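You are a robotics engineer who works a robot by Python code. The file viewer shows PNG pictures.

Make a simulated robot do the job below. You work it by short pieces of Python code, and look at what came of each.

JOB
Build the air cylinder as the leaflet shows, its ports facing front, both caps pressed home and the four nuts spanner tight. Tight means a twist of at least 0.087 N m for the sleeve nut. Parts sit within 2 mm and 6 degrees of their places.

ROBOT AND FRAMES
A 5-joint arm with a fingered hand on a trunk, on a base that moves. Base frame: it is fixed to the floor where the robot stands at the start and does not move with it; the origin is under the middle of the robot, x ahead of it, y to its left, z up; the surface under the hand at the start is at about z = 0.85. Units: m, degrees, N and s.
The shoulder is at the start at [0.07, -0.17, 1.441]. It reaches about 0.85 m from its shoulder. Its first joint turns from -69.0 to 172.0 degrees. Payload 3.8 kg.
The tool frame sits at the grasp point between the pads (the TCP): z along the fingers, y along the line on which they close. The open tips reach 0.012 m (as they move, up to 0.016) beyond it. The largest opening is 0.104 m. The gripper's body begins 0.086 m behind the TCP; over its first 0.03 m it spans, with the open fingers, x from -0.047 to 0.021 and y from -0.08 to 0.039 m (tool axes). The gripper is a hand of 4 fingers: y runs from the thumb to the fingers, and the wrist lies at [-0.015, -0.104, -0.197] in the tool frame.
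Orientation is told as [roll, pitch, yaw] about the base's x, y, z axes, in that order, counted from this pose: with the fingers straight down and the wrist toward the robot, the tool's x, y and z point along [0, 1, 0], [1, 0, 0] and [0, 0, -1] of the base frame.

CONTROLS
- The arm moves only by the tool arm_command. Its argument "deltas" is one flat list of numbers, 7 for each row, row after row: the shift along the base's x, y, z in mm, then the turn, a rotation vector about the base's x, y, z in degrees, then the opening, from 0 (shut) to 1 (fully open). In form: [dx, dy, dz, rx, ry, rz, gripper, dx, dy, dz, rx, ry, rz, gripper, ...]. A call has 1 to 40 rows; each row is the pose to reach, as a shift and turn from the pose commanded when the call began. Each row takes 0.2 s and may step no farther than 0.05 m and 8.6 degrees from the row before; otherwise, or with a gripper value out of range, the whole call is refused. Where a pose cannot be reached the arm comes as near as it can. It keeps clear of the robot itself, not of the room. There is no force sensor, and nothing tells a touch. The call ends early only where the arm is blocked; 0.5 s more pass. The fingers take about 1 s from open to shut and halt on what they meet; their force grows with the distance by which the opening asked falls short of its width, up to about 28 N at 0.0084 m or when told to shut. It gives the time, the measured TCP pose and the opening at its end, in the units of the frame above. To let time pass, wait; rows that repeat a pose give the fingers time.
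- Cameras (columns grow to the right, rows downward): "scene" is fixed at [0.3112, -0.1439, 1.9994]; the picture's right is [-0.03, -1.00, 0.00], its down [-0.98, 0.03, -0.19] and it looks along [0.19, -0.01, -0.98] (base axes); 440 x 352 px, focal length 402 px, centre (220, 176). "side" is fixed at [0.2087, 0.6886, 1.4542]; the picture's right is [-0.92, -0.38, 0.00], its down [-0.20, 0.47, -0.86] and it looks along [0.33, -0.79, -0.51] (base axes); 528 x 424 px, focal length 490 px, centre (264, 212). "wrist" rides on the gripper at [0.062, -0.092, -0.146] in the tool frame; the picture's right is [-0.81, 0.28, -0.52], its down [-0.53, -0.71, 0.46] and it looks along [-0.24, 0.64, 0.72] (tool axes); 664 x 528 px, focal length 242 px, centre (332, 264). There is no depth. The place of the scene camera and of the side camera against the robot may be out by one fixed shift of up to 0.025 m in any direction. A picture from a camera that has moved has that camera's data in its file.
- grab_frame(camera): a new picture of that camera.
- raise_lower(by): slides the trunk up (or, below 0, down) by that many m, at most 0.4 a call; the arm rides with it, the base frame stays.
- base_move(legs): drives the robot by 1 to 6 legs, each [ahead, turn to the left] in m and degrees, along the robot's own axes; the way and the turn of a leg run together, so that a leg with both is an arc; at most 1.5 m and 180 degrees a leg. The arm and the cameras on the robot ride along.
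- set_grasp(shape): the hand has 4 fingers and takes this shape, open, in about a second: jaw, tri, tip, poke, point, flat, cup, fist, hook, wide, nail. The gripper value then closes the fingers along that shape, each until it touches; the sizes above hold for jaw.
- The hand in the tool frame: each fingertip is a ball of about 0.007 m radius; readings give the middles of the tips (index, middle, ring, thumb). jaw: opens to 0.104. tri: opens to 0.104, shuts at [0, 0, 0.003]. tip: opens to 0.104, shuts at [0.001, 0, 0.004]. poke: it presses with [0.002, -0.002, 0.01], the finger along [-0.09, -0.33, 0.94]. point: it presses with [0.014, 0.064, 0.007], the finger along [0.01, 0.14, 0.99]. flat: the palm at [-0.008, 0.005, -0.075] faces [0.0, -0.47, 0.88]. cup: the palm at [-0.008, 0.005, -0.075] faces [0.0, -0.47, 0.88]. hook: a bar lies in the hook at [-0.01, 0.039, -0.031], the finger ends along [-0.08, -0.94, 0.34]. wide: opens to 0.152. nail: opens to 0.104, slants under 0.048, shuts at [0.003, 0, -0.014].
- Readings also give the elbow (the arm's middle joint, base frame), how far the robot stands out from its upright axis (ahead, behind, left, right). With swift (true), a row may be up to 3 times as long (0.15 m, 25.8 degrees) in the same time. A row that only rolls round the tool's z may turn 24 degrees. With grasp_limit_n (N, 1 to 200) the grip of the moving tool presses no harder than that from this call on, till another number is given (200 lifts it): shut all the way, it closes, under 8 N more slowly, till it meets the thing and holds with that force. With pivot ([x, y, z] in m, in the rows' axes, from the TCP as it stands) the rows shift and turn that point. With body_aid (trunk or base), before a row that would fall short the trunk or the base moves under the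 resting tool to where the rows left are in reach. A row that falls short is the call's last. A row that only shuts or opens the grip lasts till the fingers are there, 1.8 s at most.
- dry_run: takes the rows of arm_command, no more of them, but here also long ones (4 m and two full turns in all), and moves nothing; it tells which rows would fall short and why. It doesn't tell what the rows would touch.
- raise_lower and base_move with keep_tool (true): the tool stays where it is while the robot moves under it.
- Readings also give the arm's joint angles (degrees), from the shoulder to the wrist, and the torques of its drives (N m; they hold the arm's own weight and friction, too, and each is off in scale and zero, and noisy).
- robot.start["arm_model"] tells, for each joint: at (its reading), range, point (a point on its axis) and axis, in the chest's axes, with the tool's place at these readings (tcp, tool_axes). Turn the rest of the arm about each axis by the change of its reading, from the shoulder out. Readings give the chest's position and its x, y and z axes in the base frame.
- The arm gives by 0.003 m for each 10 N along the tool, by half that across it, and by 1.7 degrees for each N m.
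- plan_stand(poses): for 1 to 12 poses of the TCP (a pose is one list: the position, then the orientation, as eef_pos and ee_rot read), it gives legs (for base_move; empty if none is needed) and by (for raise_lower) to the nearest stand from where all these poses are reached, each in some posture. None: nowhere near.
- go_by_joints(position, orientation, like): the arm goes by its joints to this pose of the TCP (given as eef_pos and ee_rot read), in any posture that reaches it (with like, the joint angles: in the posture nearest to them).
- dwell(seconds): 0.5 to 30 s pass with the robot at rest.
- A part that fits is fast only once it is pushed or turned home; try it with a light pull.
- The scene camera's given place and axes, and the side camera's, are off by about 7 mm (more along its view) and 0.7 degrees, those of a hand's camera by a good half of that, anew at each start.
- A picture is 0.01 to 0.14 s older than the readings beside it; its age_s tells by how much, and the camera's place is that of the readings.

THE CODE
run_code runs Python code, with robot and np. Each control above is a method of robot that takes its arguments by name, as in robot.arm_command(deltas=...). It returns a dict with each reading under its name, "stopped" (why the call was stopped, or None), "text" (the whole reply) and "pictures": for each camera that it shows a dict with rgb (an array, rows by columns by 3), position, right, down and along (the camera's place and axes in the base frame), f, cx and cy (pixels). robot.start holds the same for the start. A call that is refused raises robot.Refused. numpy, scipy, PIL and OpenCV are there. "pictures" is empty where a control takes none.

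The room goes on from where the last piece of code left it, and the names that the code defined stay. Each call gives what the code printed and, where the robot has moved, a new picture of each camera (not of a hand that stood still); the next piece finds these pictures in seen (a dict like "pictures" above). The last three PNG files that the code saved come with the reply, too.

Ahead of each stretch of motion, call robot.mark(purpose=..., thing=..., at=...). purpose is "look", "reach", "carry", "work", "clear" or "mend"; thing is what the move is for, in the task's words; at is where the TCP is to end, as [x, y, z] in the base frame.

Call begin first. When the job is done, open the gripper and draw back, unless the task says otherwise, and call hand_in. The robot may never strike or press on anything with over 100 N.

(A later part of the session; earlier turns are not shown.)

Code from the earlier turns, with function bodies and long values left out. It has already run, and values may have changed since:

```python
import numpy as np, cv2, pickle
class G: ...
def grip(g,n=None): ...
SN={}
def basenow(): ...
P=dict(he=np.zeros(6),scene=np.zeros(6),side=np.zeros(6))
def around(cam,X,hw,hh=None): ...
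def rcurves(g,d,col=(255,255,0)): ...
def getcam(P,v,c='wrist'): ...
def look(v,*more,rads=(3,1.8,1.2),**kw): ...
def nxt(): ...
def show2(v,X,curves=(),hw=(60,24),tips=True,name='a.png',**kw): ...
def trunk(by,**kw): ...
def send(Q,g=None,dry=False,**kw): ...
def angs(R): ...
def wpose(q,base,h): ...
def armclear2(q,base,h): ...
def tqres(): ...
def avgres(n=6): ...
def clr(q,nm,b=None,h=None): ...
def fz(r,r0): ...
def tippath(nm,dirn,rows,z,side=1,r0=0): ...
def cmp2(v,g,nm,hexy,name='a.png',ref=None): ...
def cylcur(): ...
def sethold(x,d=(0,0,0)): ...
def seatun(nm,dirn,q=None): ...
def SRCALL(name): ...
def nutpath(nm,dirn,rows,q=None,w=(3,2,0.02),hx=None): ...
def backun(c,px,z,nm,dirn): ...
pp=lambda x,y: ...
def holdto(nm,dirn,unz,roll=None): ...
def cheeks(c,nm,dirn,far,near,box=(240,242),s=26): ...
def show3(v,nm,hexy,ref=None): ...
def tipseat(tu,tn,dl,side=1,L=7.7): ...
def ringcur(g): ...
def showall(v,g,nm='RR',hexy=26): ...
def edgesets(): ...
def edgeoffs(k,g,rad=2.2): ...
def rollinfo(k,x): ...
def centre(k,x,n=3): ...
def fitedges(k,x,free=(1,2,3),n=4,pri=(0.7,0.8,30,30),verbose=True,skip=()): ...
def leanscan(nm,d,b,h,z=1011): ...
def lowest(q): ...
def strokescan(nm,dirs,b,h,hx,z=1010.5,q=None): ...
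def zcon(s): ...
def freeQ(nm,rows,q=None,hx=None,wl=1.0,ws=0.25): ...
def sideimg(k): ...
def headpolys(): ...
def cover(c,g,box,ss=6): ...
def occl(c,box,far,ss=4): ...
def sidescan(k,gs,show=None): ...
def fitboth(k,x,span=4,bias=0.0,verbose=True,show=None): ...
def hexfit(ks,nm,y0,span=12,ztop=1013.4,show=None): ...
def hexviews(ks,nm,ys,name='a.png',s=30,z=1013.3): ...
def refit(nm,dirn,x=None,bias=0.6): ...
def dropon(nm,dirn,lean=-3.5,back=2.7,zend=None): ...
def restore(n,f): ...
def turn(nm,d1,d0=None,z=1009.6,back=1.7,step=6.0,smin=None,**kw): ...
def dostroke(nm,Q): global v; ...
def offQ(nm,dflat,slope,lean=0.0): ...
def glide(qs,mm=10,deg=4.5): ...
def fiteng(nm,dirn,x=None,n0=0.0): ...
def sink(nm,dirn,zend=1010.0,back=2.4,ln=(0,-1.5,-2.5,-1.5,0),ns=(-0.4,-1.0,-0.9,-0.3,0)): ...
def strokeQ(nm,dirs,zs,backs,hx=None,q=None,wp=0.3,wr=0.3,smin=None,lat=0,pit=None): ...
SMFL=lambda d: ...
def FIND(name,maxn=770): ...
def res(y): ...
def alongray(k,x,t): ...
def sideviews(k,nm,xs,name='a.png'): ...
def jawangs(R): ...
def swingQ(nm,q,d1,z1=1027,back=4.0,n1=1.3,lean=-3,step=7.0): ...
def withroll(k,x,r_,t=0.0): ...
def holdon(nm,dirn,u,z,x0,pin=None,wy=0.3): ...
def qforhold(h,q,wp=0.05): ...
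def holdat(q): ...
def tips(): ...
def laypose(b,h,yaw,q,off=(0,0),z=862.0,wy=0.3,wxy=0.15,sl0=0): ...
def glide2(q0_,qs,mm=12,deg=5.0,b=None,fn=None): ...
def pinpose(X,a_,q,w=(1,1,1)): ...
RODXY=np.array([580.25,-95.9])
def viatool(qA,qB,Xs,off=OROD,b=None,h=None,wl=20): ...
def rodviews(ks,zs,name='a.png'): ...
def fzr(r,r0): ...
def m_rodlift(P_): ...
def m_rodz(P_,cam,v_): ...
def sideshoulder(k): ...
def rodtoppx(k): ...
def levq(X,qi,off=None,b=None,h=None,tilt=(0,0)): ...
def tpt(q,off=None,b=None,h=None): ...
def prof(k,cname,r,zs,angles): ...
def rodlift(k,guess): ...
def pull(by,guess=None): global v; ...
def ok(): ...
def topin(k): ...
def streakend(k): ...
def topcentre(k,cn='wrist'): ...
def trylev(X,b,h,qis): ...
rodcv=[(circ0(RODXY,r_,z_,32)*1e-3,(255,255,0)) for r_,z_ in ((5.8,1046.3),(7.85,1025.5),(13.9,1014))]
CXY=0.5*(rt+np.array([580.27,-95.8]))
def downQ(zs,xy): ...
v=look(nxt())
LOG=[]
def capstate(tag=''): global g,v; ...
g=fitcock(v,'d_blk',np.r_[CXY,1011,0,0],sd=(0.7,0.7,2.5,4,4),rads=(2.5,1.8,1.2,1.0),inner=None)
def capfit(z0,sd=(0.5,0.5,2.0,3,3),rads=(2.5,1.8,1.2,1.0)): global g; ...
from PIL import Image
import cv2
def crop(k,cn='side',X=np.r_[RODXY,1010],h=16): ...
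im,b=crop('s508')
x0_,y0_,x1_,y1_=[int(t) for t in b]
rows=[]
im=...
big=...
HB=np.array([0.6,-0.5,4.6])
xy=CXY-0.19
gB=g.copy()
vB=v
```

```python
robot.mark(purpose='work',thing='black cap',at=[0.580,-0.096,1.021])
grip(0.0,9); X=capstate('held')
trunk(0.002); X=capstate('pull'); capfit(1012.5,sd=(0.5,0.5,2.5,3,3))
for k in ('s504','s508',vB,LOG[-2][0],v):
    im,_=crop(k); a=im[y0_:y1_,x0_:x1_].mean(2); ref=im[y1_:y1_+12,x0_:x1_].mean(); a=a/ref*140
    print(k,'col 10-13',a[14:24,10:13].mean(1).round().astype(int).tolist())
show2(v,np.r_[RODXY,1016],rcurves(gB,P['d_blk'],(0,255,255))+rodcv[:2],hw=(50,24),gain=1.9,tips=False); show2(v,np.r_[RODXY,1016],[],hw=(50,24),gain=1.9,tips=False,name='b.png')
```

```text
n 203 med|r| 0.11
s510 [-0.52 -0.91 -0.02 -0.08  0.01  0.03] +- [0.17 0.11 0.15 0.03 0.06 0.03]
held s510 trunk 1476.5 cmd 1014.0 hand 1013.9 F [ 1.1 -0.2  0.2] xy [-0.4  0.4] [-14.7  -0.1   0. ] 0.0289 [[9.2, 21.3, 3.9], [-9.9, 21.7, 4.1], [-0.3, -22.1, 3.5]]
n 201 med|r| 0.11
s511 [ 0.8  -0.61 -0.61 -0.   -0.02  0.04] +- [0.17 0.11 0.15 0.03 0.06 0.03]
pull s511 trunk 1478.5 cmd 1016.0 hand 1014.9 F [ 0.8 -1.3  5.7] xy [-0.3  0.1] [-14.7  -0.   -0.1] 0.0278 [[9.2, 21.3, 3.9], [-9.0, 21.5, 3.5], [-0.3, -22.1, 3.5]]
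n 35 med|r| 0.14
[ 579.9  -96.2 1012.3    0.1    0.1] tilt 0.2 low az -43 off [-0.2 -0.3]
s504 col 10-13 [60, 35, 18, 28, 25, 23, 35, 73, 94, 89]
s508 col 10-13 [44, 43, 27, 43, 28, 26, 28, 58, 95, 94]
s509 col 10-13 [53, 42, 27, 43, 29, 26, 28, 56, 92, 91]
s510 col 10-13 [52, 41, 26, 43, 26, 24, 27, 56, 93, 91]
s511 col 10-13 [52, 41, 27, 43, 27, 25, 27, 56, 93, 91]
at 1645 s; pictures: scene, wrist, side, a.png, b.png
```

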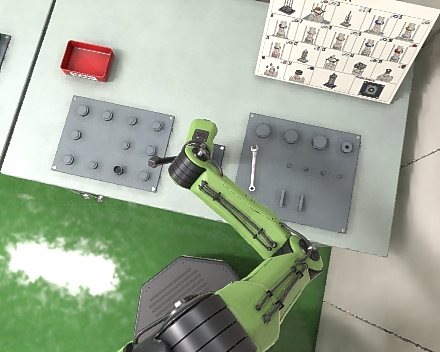

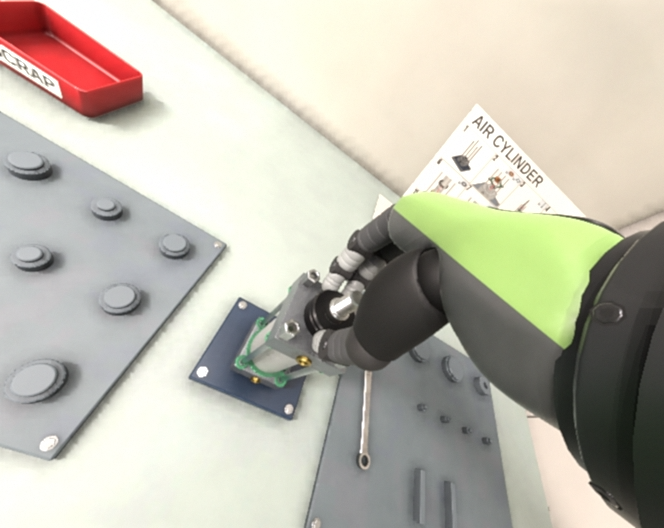

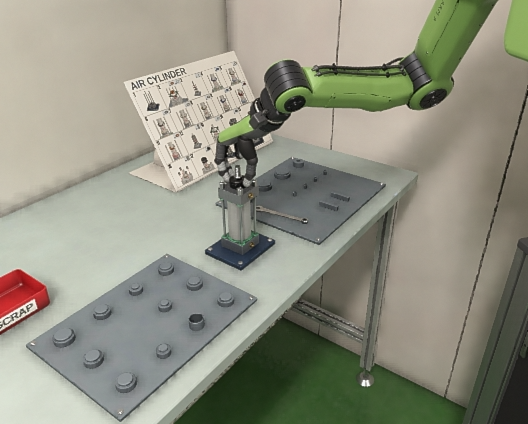

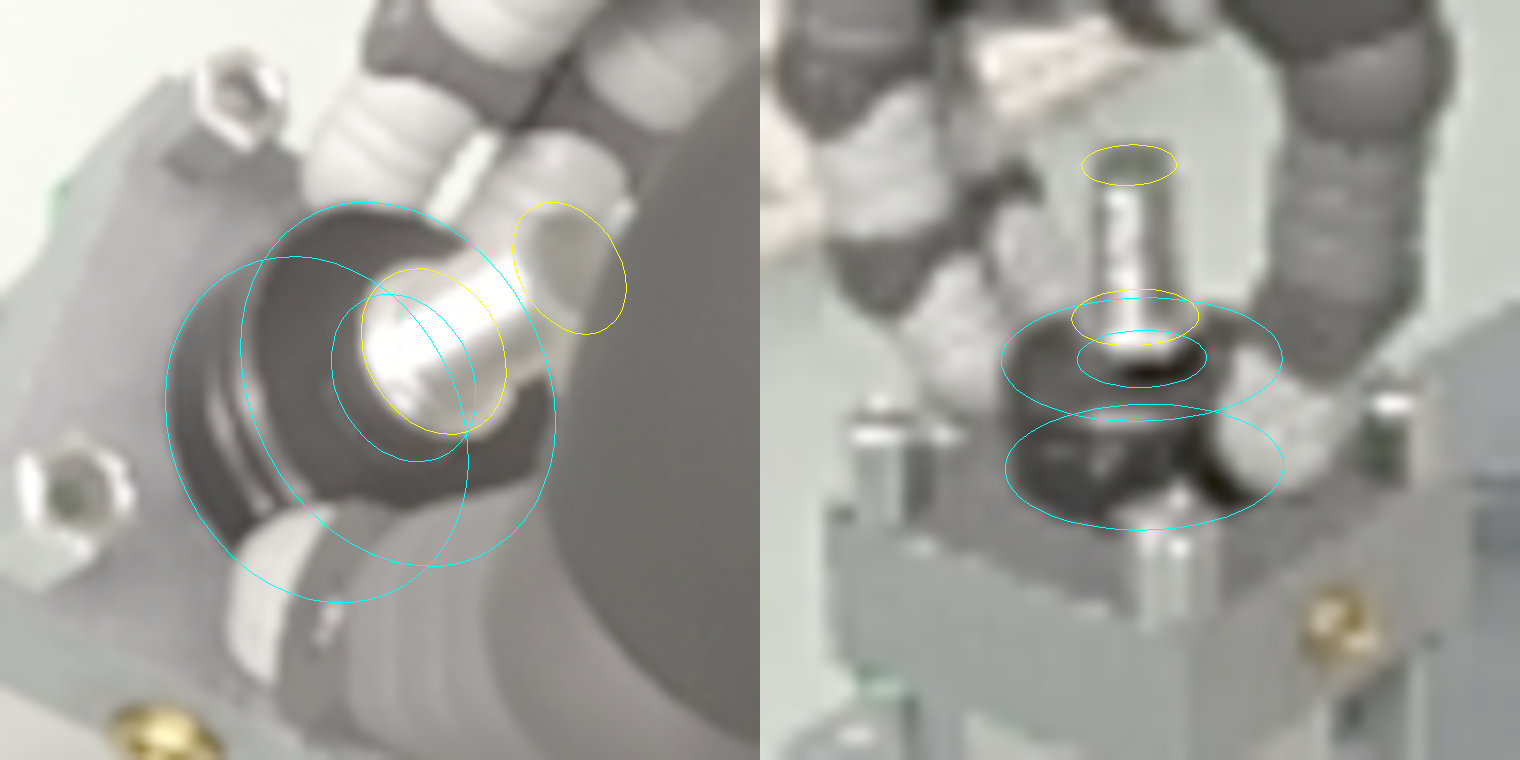

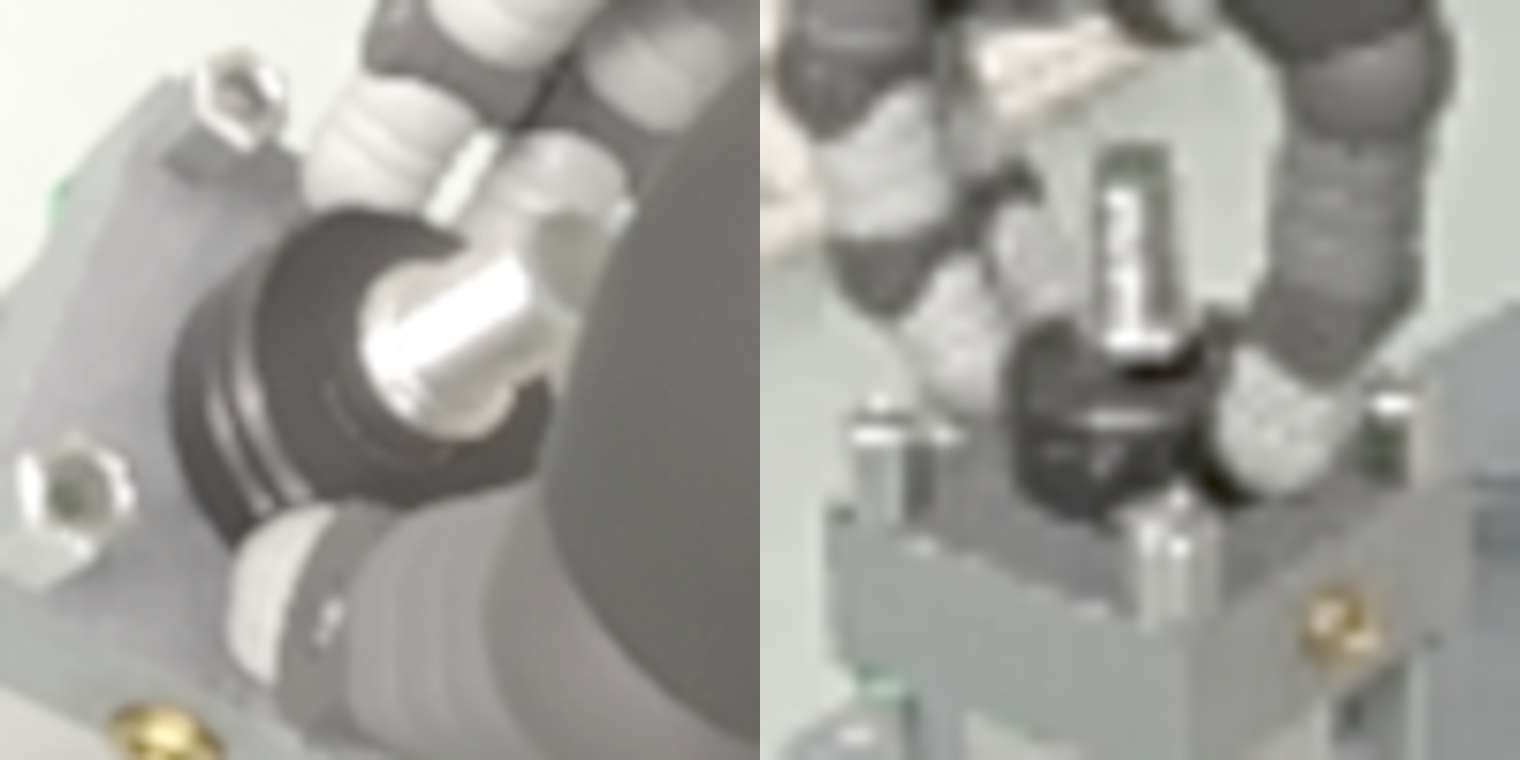

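```python
bb=basenow(); print(bb,G.h,G.q.round(1))
Q1=downQ((1017,1024,1036,1050,1062),CXY)
print(Q1.round(1))
for X in ([560,-90,1095],[540,-80,1110],[520,-60,1120],[500,-40,1130],[480,-60,1130]):
    try:
        q=levq(np.array(X,float),Q1[-1],off=HB); print(X,q.round(1),tpt(q,HB).round(),angs(wpose(q,bb,G.h)[1]).round(1),clr(q,None),armclear2(q,bb,G.h))
    except Exception as e: print(X,'ERR',e)
print([(j['range']) for j in robot.start['arm_model']['joints']] if 'joints' in robot.start['arm_model'] else robot.start['arm_model'])
```

```text
[ 0.0316 -0.0271 35.9128] 1.4785000000000004 [-10.9  33.2 113.8 -82.1  63. ]
[[-10.7  33.3 113.9 -82.4  63.1]
 [-10.2  33.5 114.9 -84.5  64. ]
 [ -9.2  33.8 116.5 -88.2  65.5]
 [ -7.9  34.2 118.2 -92.5  67.1]
 [ -6.6  34.4 119.6 -96.2  68.3]]
[560, -90, 1095] [  -5.7   34.5  127.  -105.2   69.1] [ 560.  -90. 1095.] [-24.7   0.    0. ] (np.float64(57.1271097725282), np.float64(59.69938329228444)) (163, 'wrist', 'rod')
[540, -80, 1110] [  -6.6   33.7  132.5 -107.6   65.9] [ 540.  -80. 1110.] [-20.5   0.    0. ] (np.float64(78.64118990278213), np.float64(77.00066608847168)) (185, 'wrist', 'rod')
[520, -60, 1120] [  -7.4   31.1  137.3 -107.    57.9] [ 520.  -60. 1120.] [-11.6   0.   -0. ] (np.float64(103.47979296433462), np.float64(95.30794110845362)) (204, 'wrist', 'rod')
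[500, -40, 1130] [  -7.5   27.6  141.5 -106.9   49.3] [ 500.  -40. 1130.] [-3.1  0.  -0. ] (np.float64(127.48261011230093), np.float64(119.52055830456631)) (224, 'wrist', 'rod')
[480, -60, 1130] ERR (np.float64(52.95186453033936), array([  -8.2856,   28.5101,  142.    , -113.    ,   55.4684]))
{'at': [-53.0, 86.6, 0.0, 97.34, 0.0, -7.35, 86.6], 'range': [[-66.0, 170.0], [-23.0, 147.0], [0.0, 0.0], [2.0, 144.0], [0.0, 0.0], [-115.0, 115.0], [-172.0, 172.0]], 'point': [[0.07, -0.1, 0.0001], [0.07, -0.1691, 0.0001], [0.0652, -0.2708, -0.0035], [0.0717, -0.5081, -0.0356], [0.1273, -0.5259, -0.1111], [0.2436, -0.5013, -0.2629], [0.2767, -0.5014, -0.3068]], 'axis': [[0.0, -1.0, 0.0003], [-0.6018, 0.0002, 0.7986], [0.0, 0.0, 0.0], [0.7972, -0.0591, 0.6008], [0.0, 0.0, 0.0], [0.7972, -0.0591, 0.6008], [0.6018, -0.0003, -0.7986]], 'slides': [False, False, False, False, False, False, False], 'tcp': [0.348, -0.4864, -0.4601], 'tool_axes': [[0.0, 1.0, -0.0004], [1.0, 0.0, 0.0], [0.0, -0.0004, -1.0]]}
at 1645 s; pictures: none, as the robot has not moved
```

```python
robot.mark(purpose='clear',thing='black cap',at=[0.505,-0.035,1.130])
grip(0.40,9)
Qs=list(Q1); q=Q1[-1]
for X in ([574,-93,1080],[558,-82,1098],[538,-66,1113],[518,-48,1123],[505,-35,1126]):
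    q=levq(np.array(X,float),q,off=HB); Qs.append(q)
Qs=np.array(Qs); gs=[0.40,0.42,0.5,0.6,0.7,0.8,0.9,1,1,1]
print([(int(clr(q,None)[1]),armclear2(q,bb,G.h)[0]) for q in Qs])
send(Qs,gs,grasp_limit_n=200); v=look(nxt(),rads=(8,5,3,1.8,1.2)); print(tpt(G.q).round(),G.w)
capfit(1012.2); print('rod',rodlift(v,0))
show2(v,np.r_[RODXY,1018],rcurves(gB,P['d_blk'],(0,255,255))+rodcv[:2],hw=(45,24),gain=1.5,tips=False)
show2(v,np.r_[RODXY,955],[],hw=(100,70),gain=1.3,tips=False,name='b.png')
```

```text
[(-3, 83), (-2, 90), (1, 101), (15, 114), (26, 125), (44, 144), (63, 167), (82, 190), (103, 209), (116, 218)]
n 305 med|r| 0.12
s512 [ 0.7  -0.45 -0.35 -0.02 -0.02 -0.06] +- [0.25 0.17 0.16 0.02 0.05 0.02]
corr mm [-0.29  2.07  3.17] deg [0.07 0.19 0.  ]
[ 505.  -34. 1126.] 0.096
n 53 med|r| 0.14
[ 579.9  -95.9 1012.3    1.2    0.9] tilt 1.5 low az -54 off [-0.2 -0. ]
rod [ 0.5 -0.7]
at 1649 s; pictures: scene, wrist, side, a.png, b.png
```

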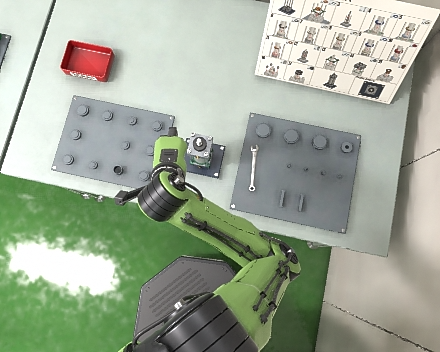

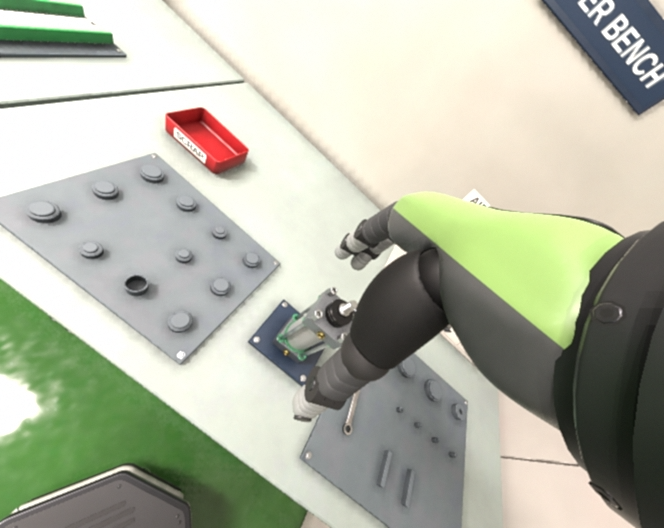

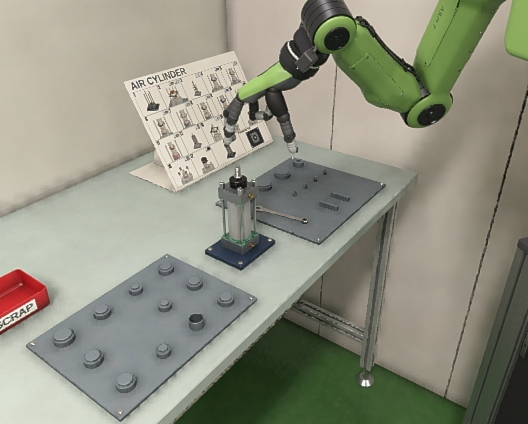

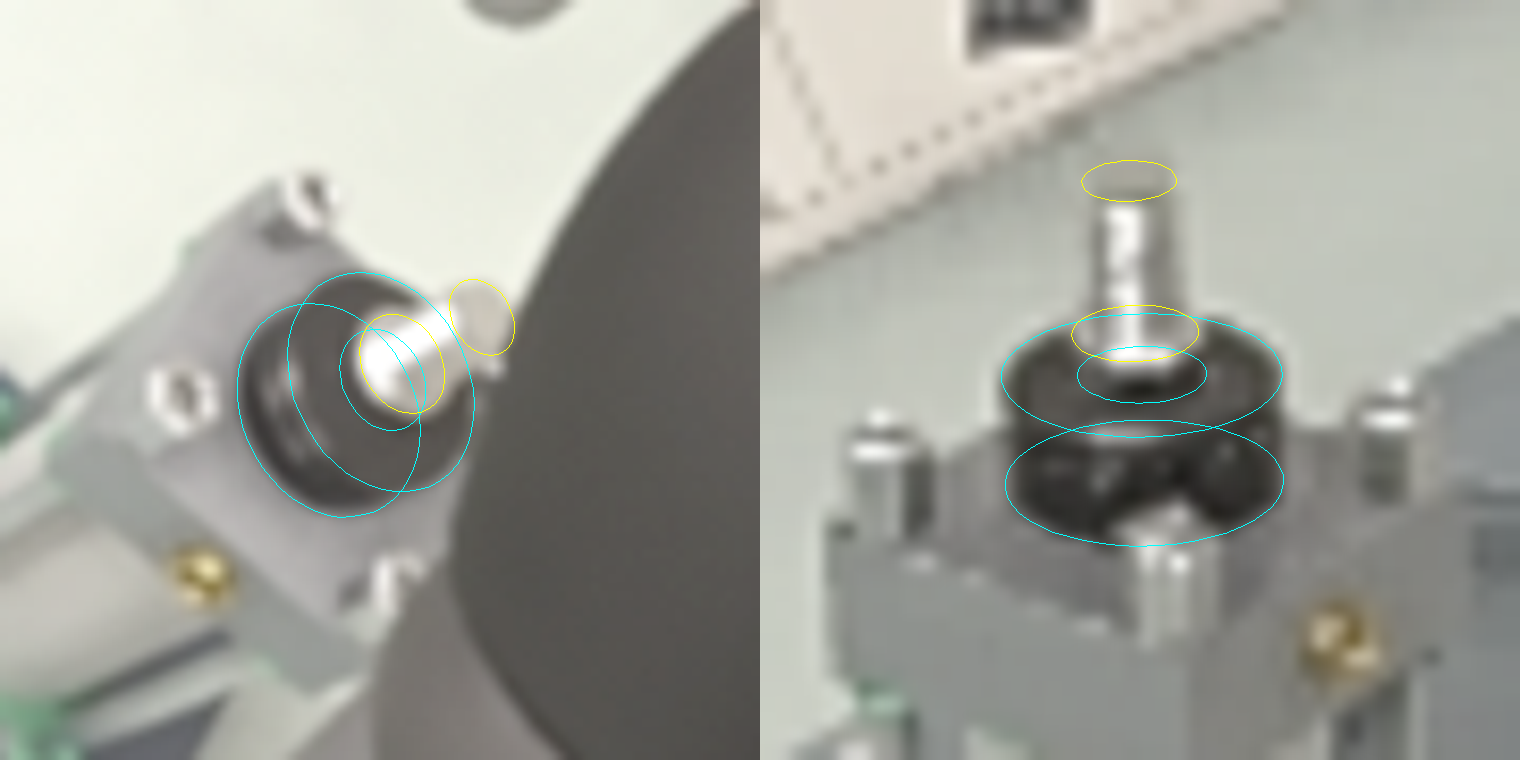

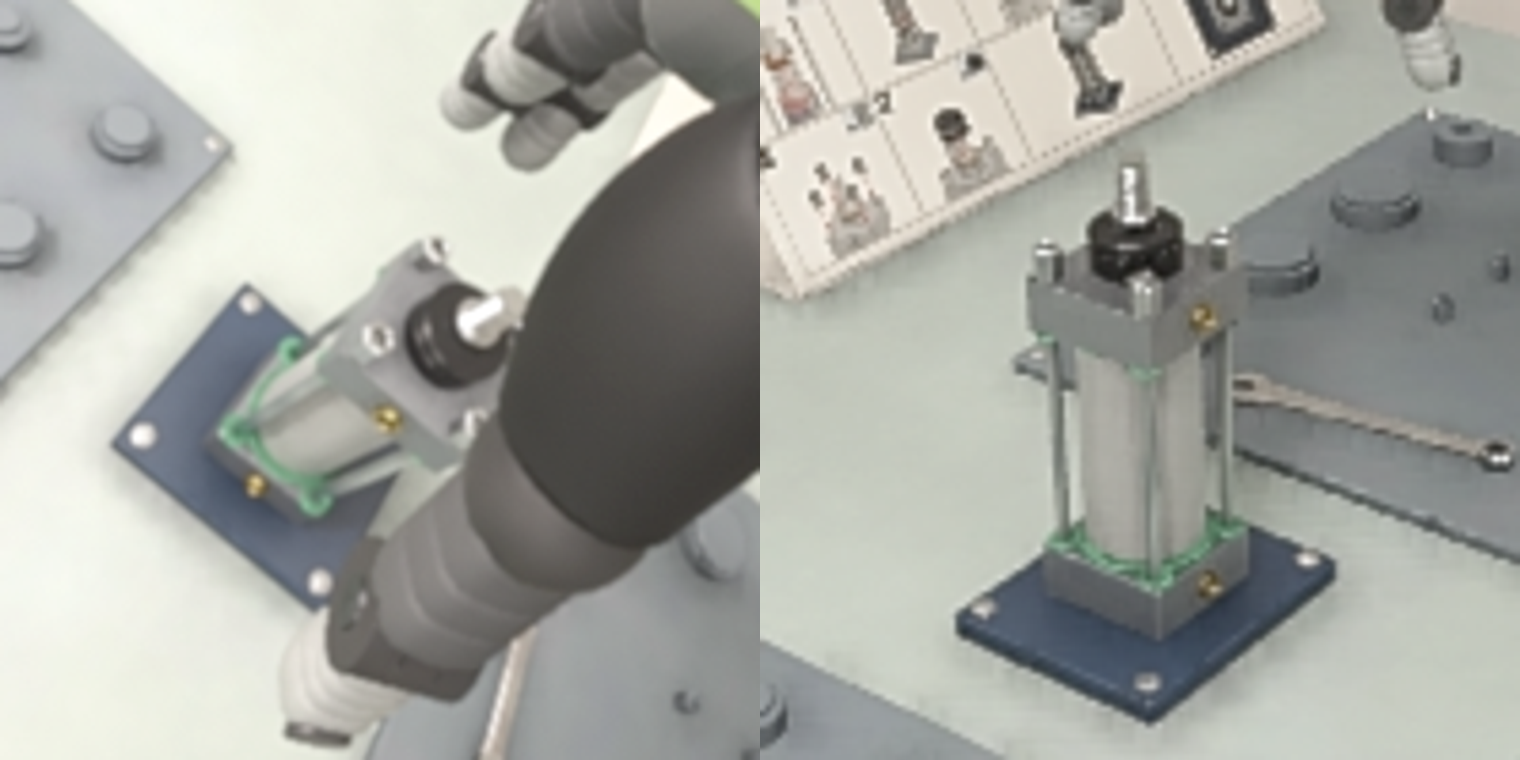

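```python
s0=robot.start['pictures']
def up(im,b,f): 
    x0,y0,x1,y1=b; return cv2.resize(np.array(im)[y0:y1,x0:x1].astype(np.uint8),None,fx=f,fy=f,interpolation=cv2.INTER_CUBIC)
now={c:robot.grab_frame(camera=c)['pictures'][c]['rgb'] for c in ('scene','side')}
Image.fromarray(np.vstack([up(s0['scene']['rgb'],(40,0,430,245),3),up(now['scene'],(40,0,430,245),3)])).save('a.png')
Image.fromarray(np.hstack([up(s0['side']['rgb'],(0,40,400,424),2),up(now['side'],(0,40,400,424),2)])).save('b.png')
Image.fromarray(up(now['scene'],(245,0,425,115),8)).save('c.png')
```

```text
at 1651 s; pictures: a.png, b.png, c.png
```

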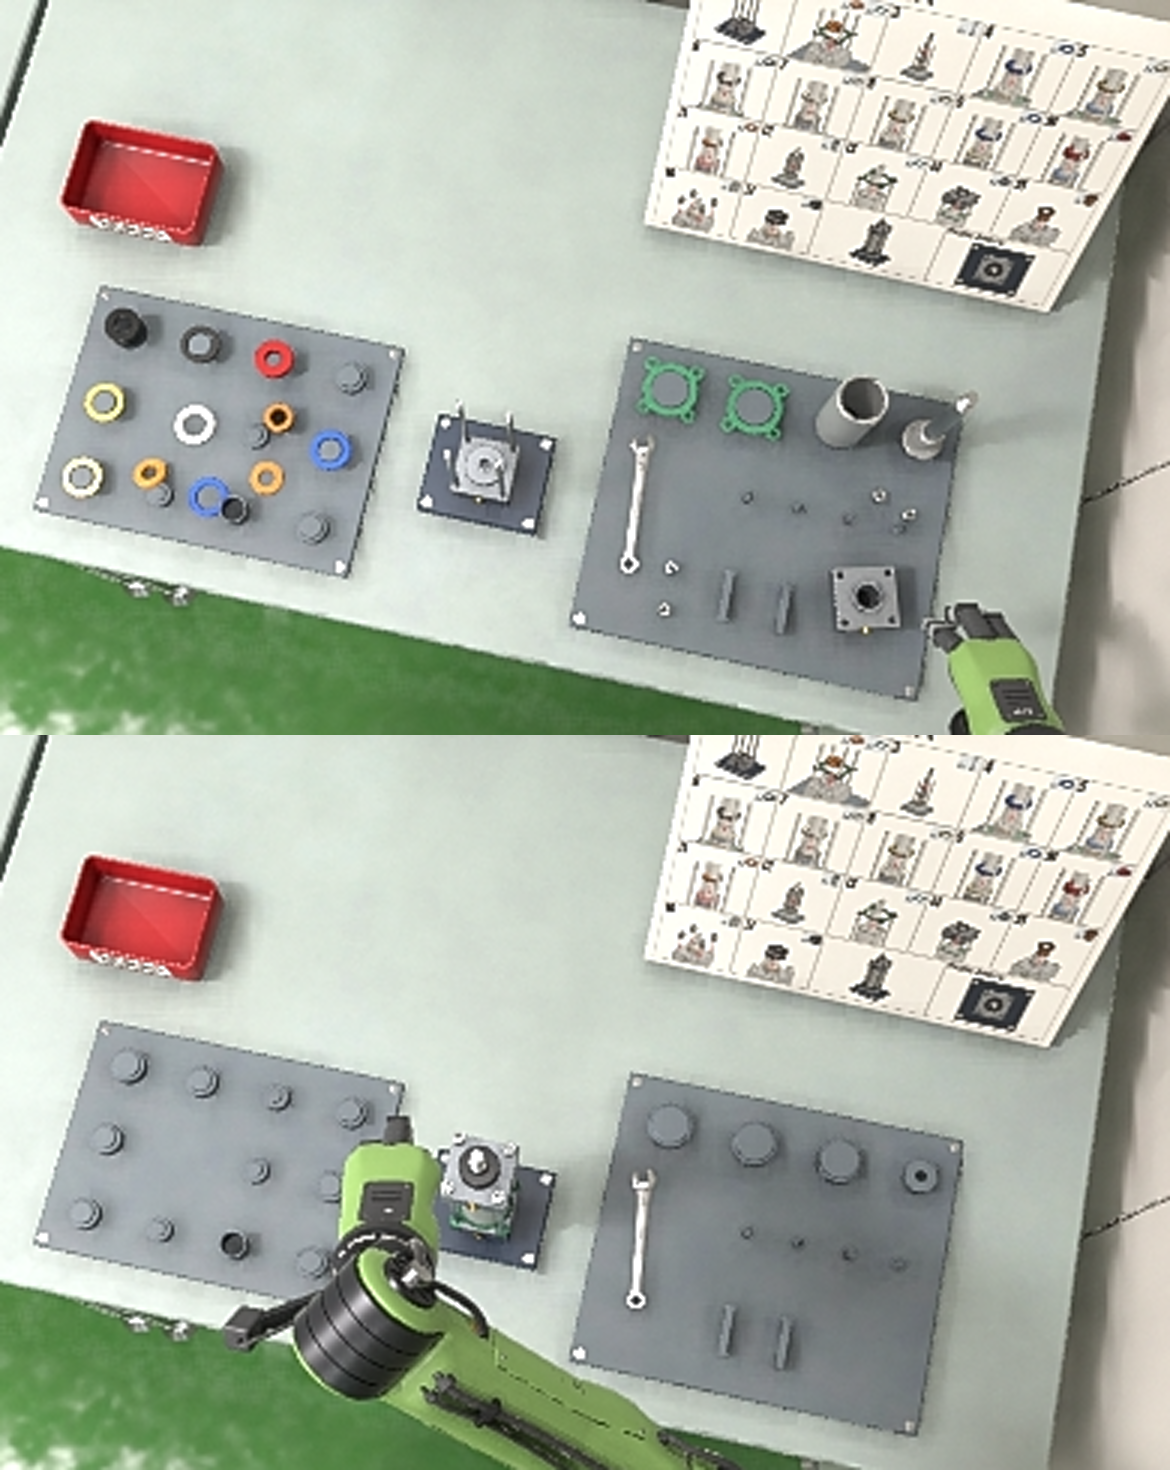

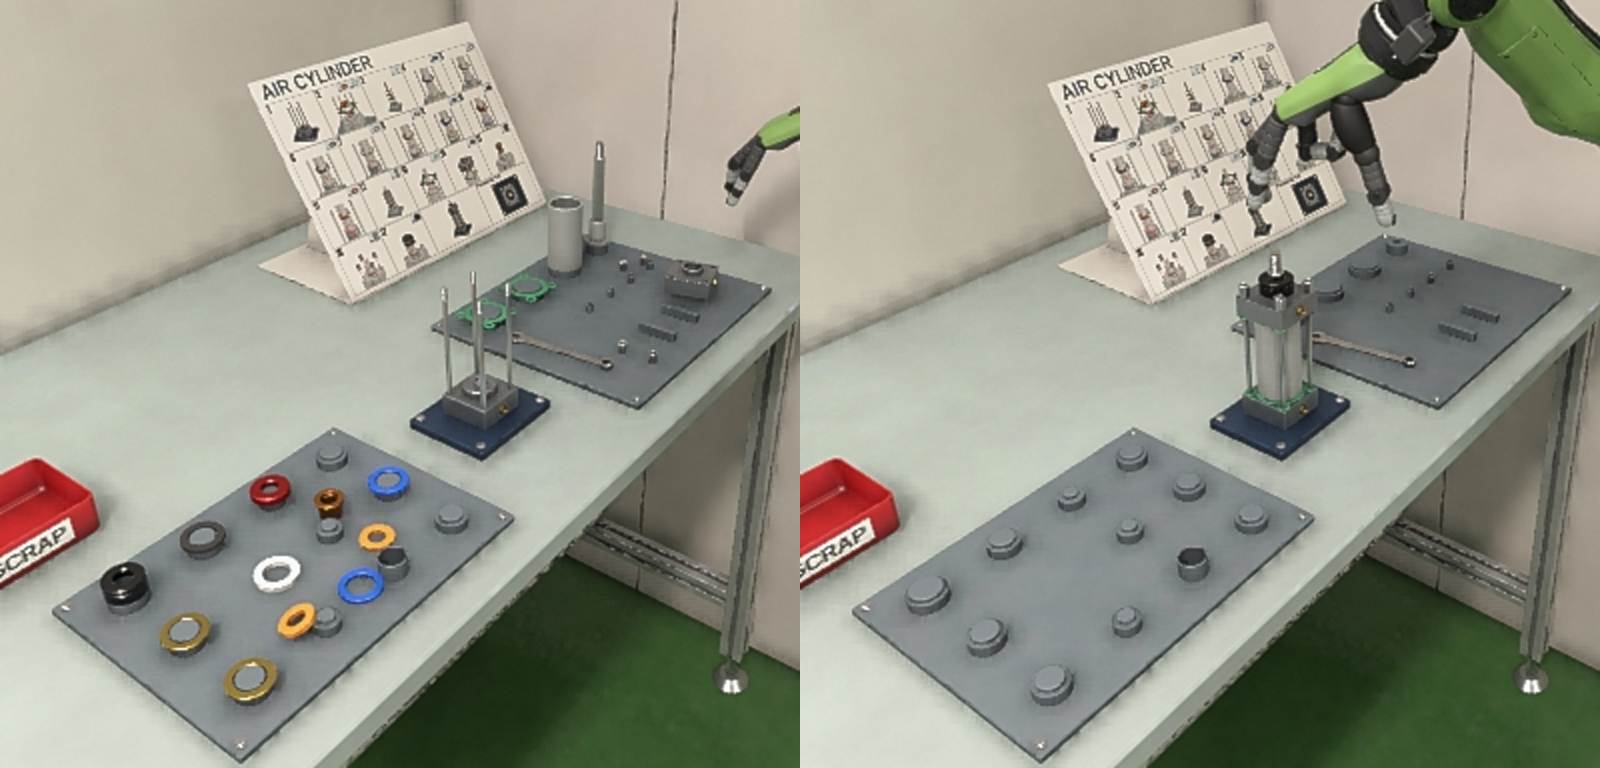

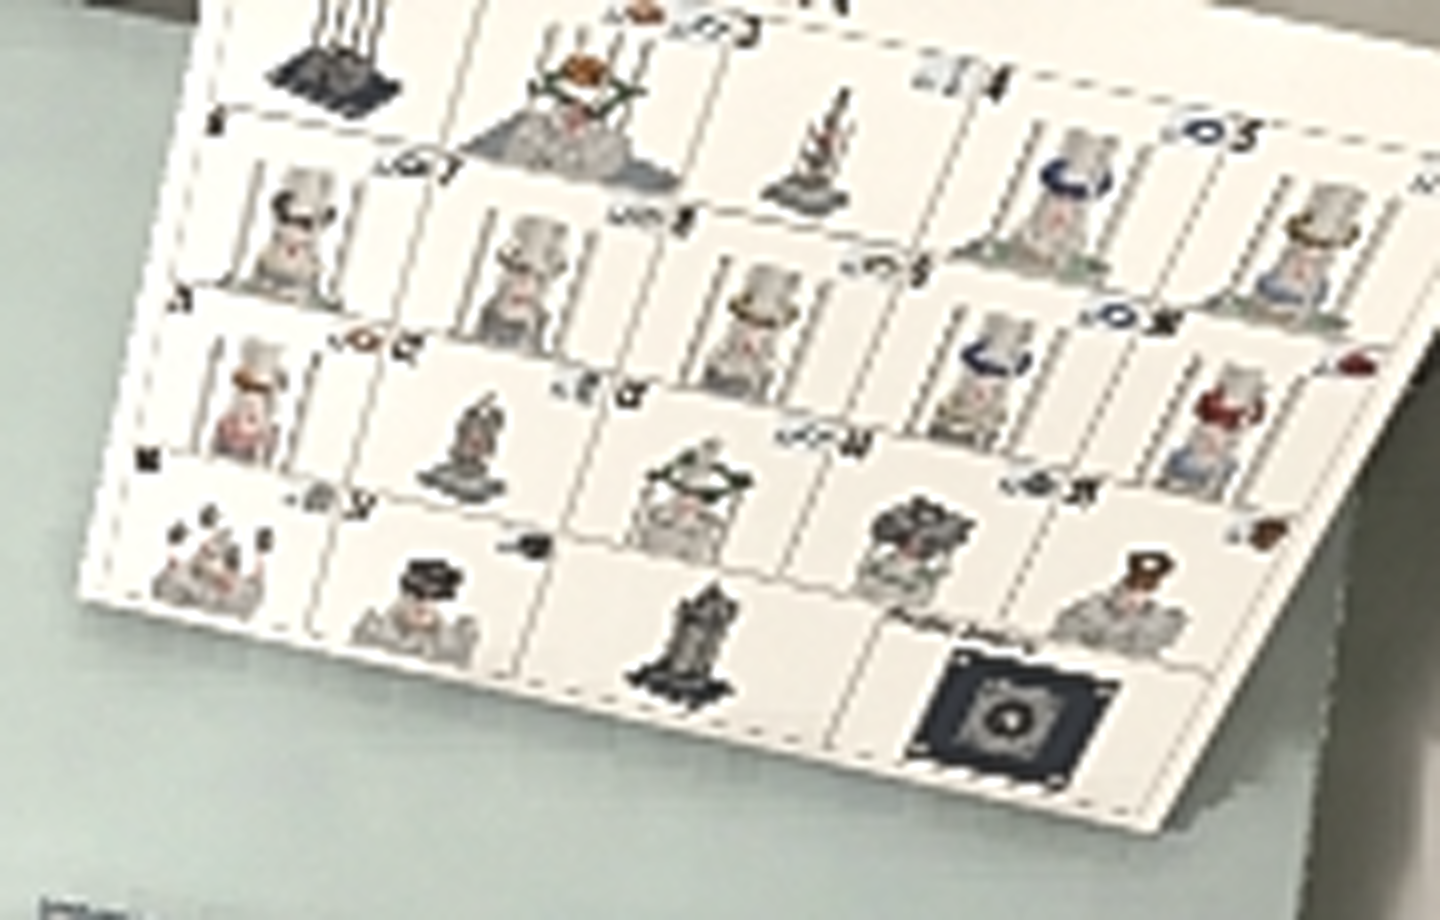

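Request:
hand_in()

```text
Handed in.
```

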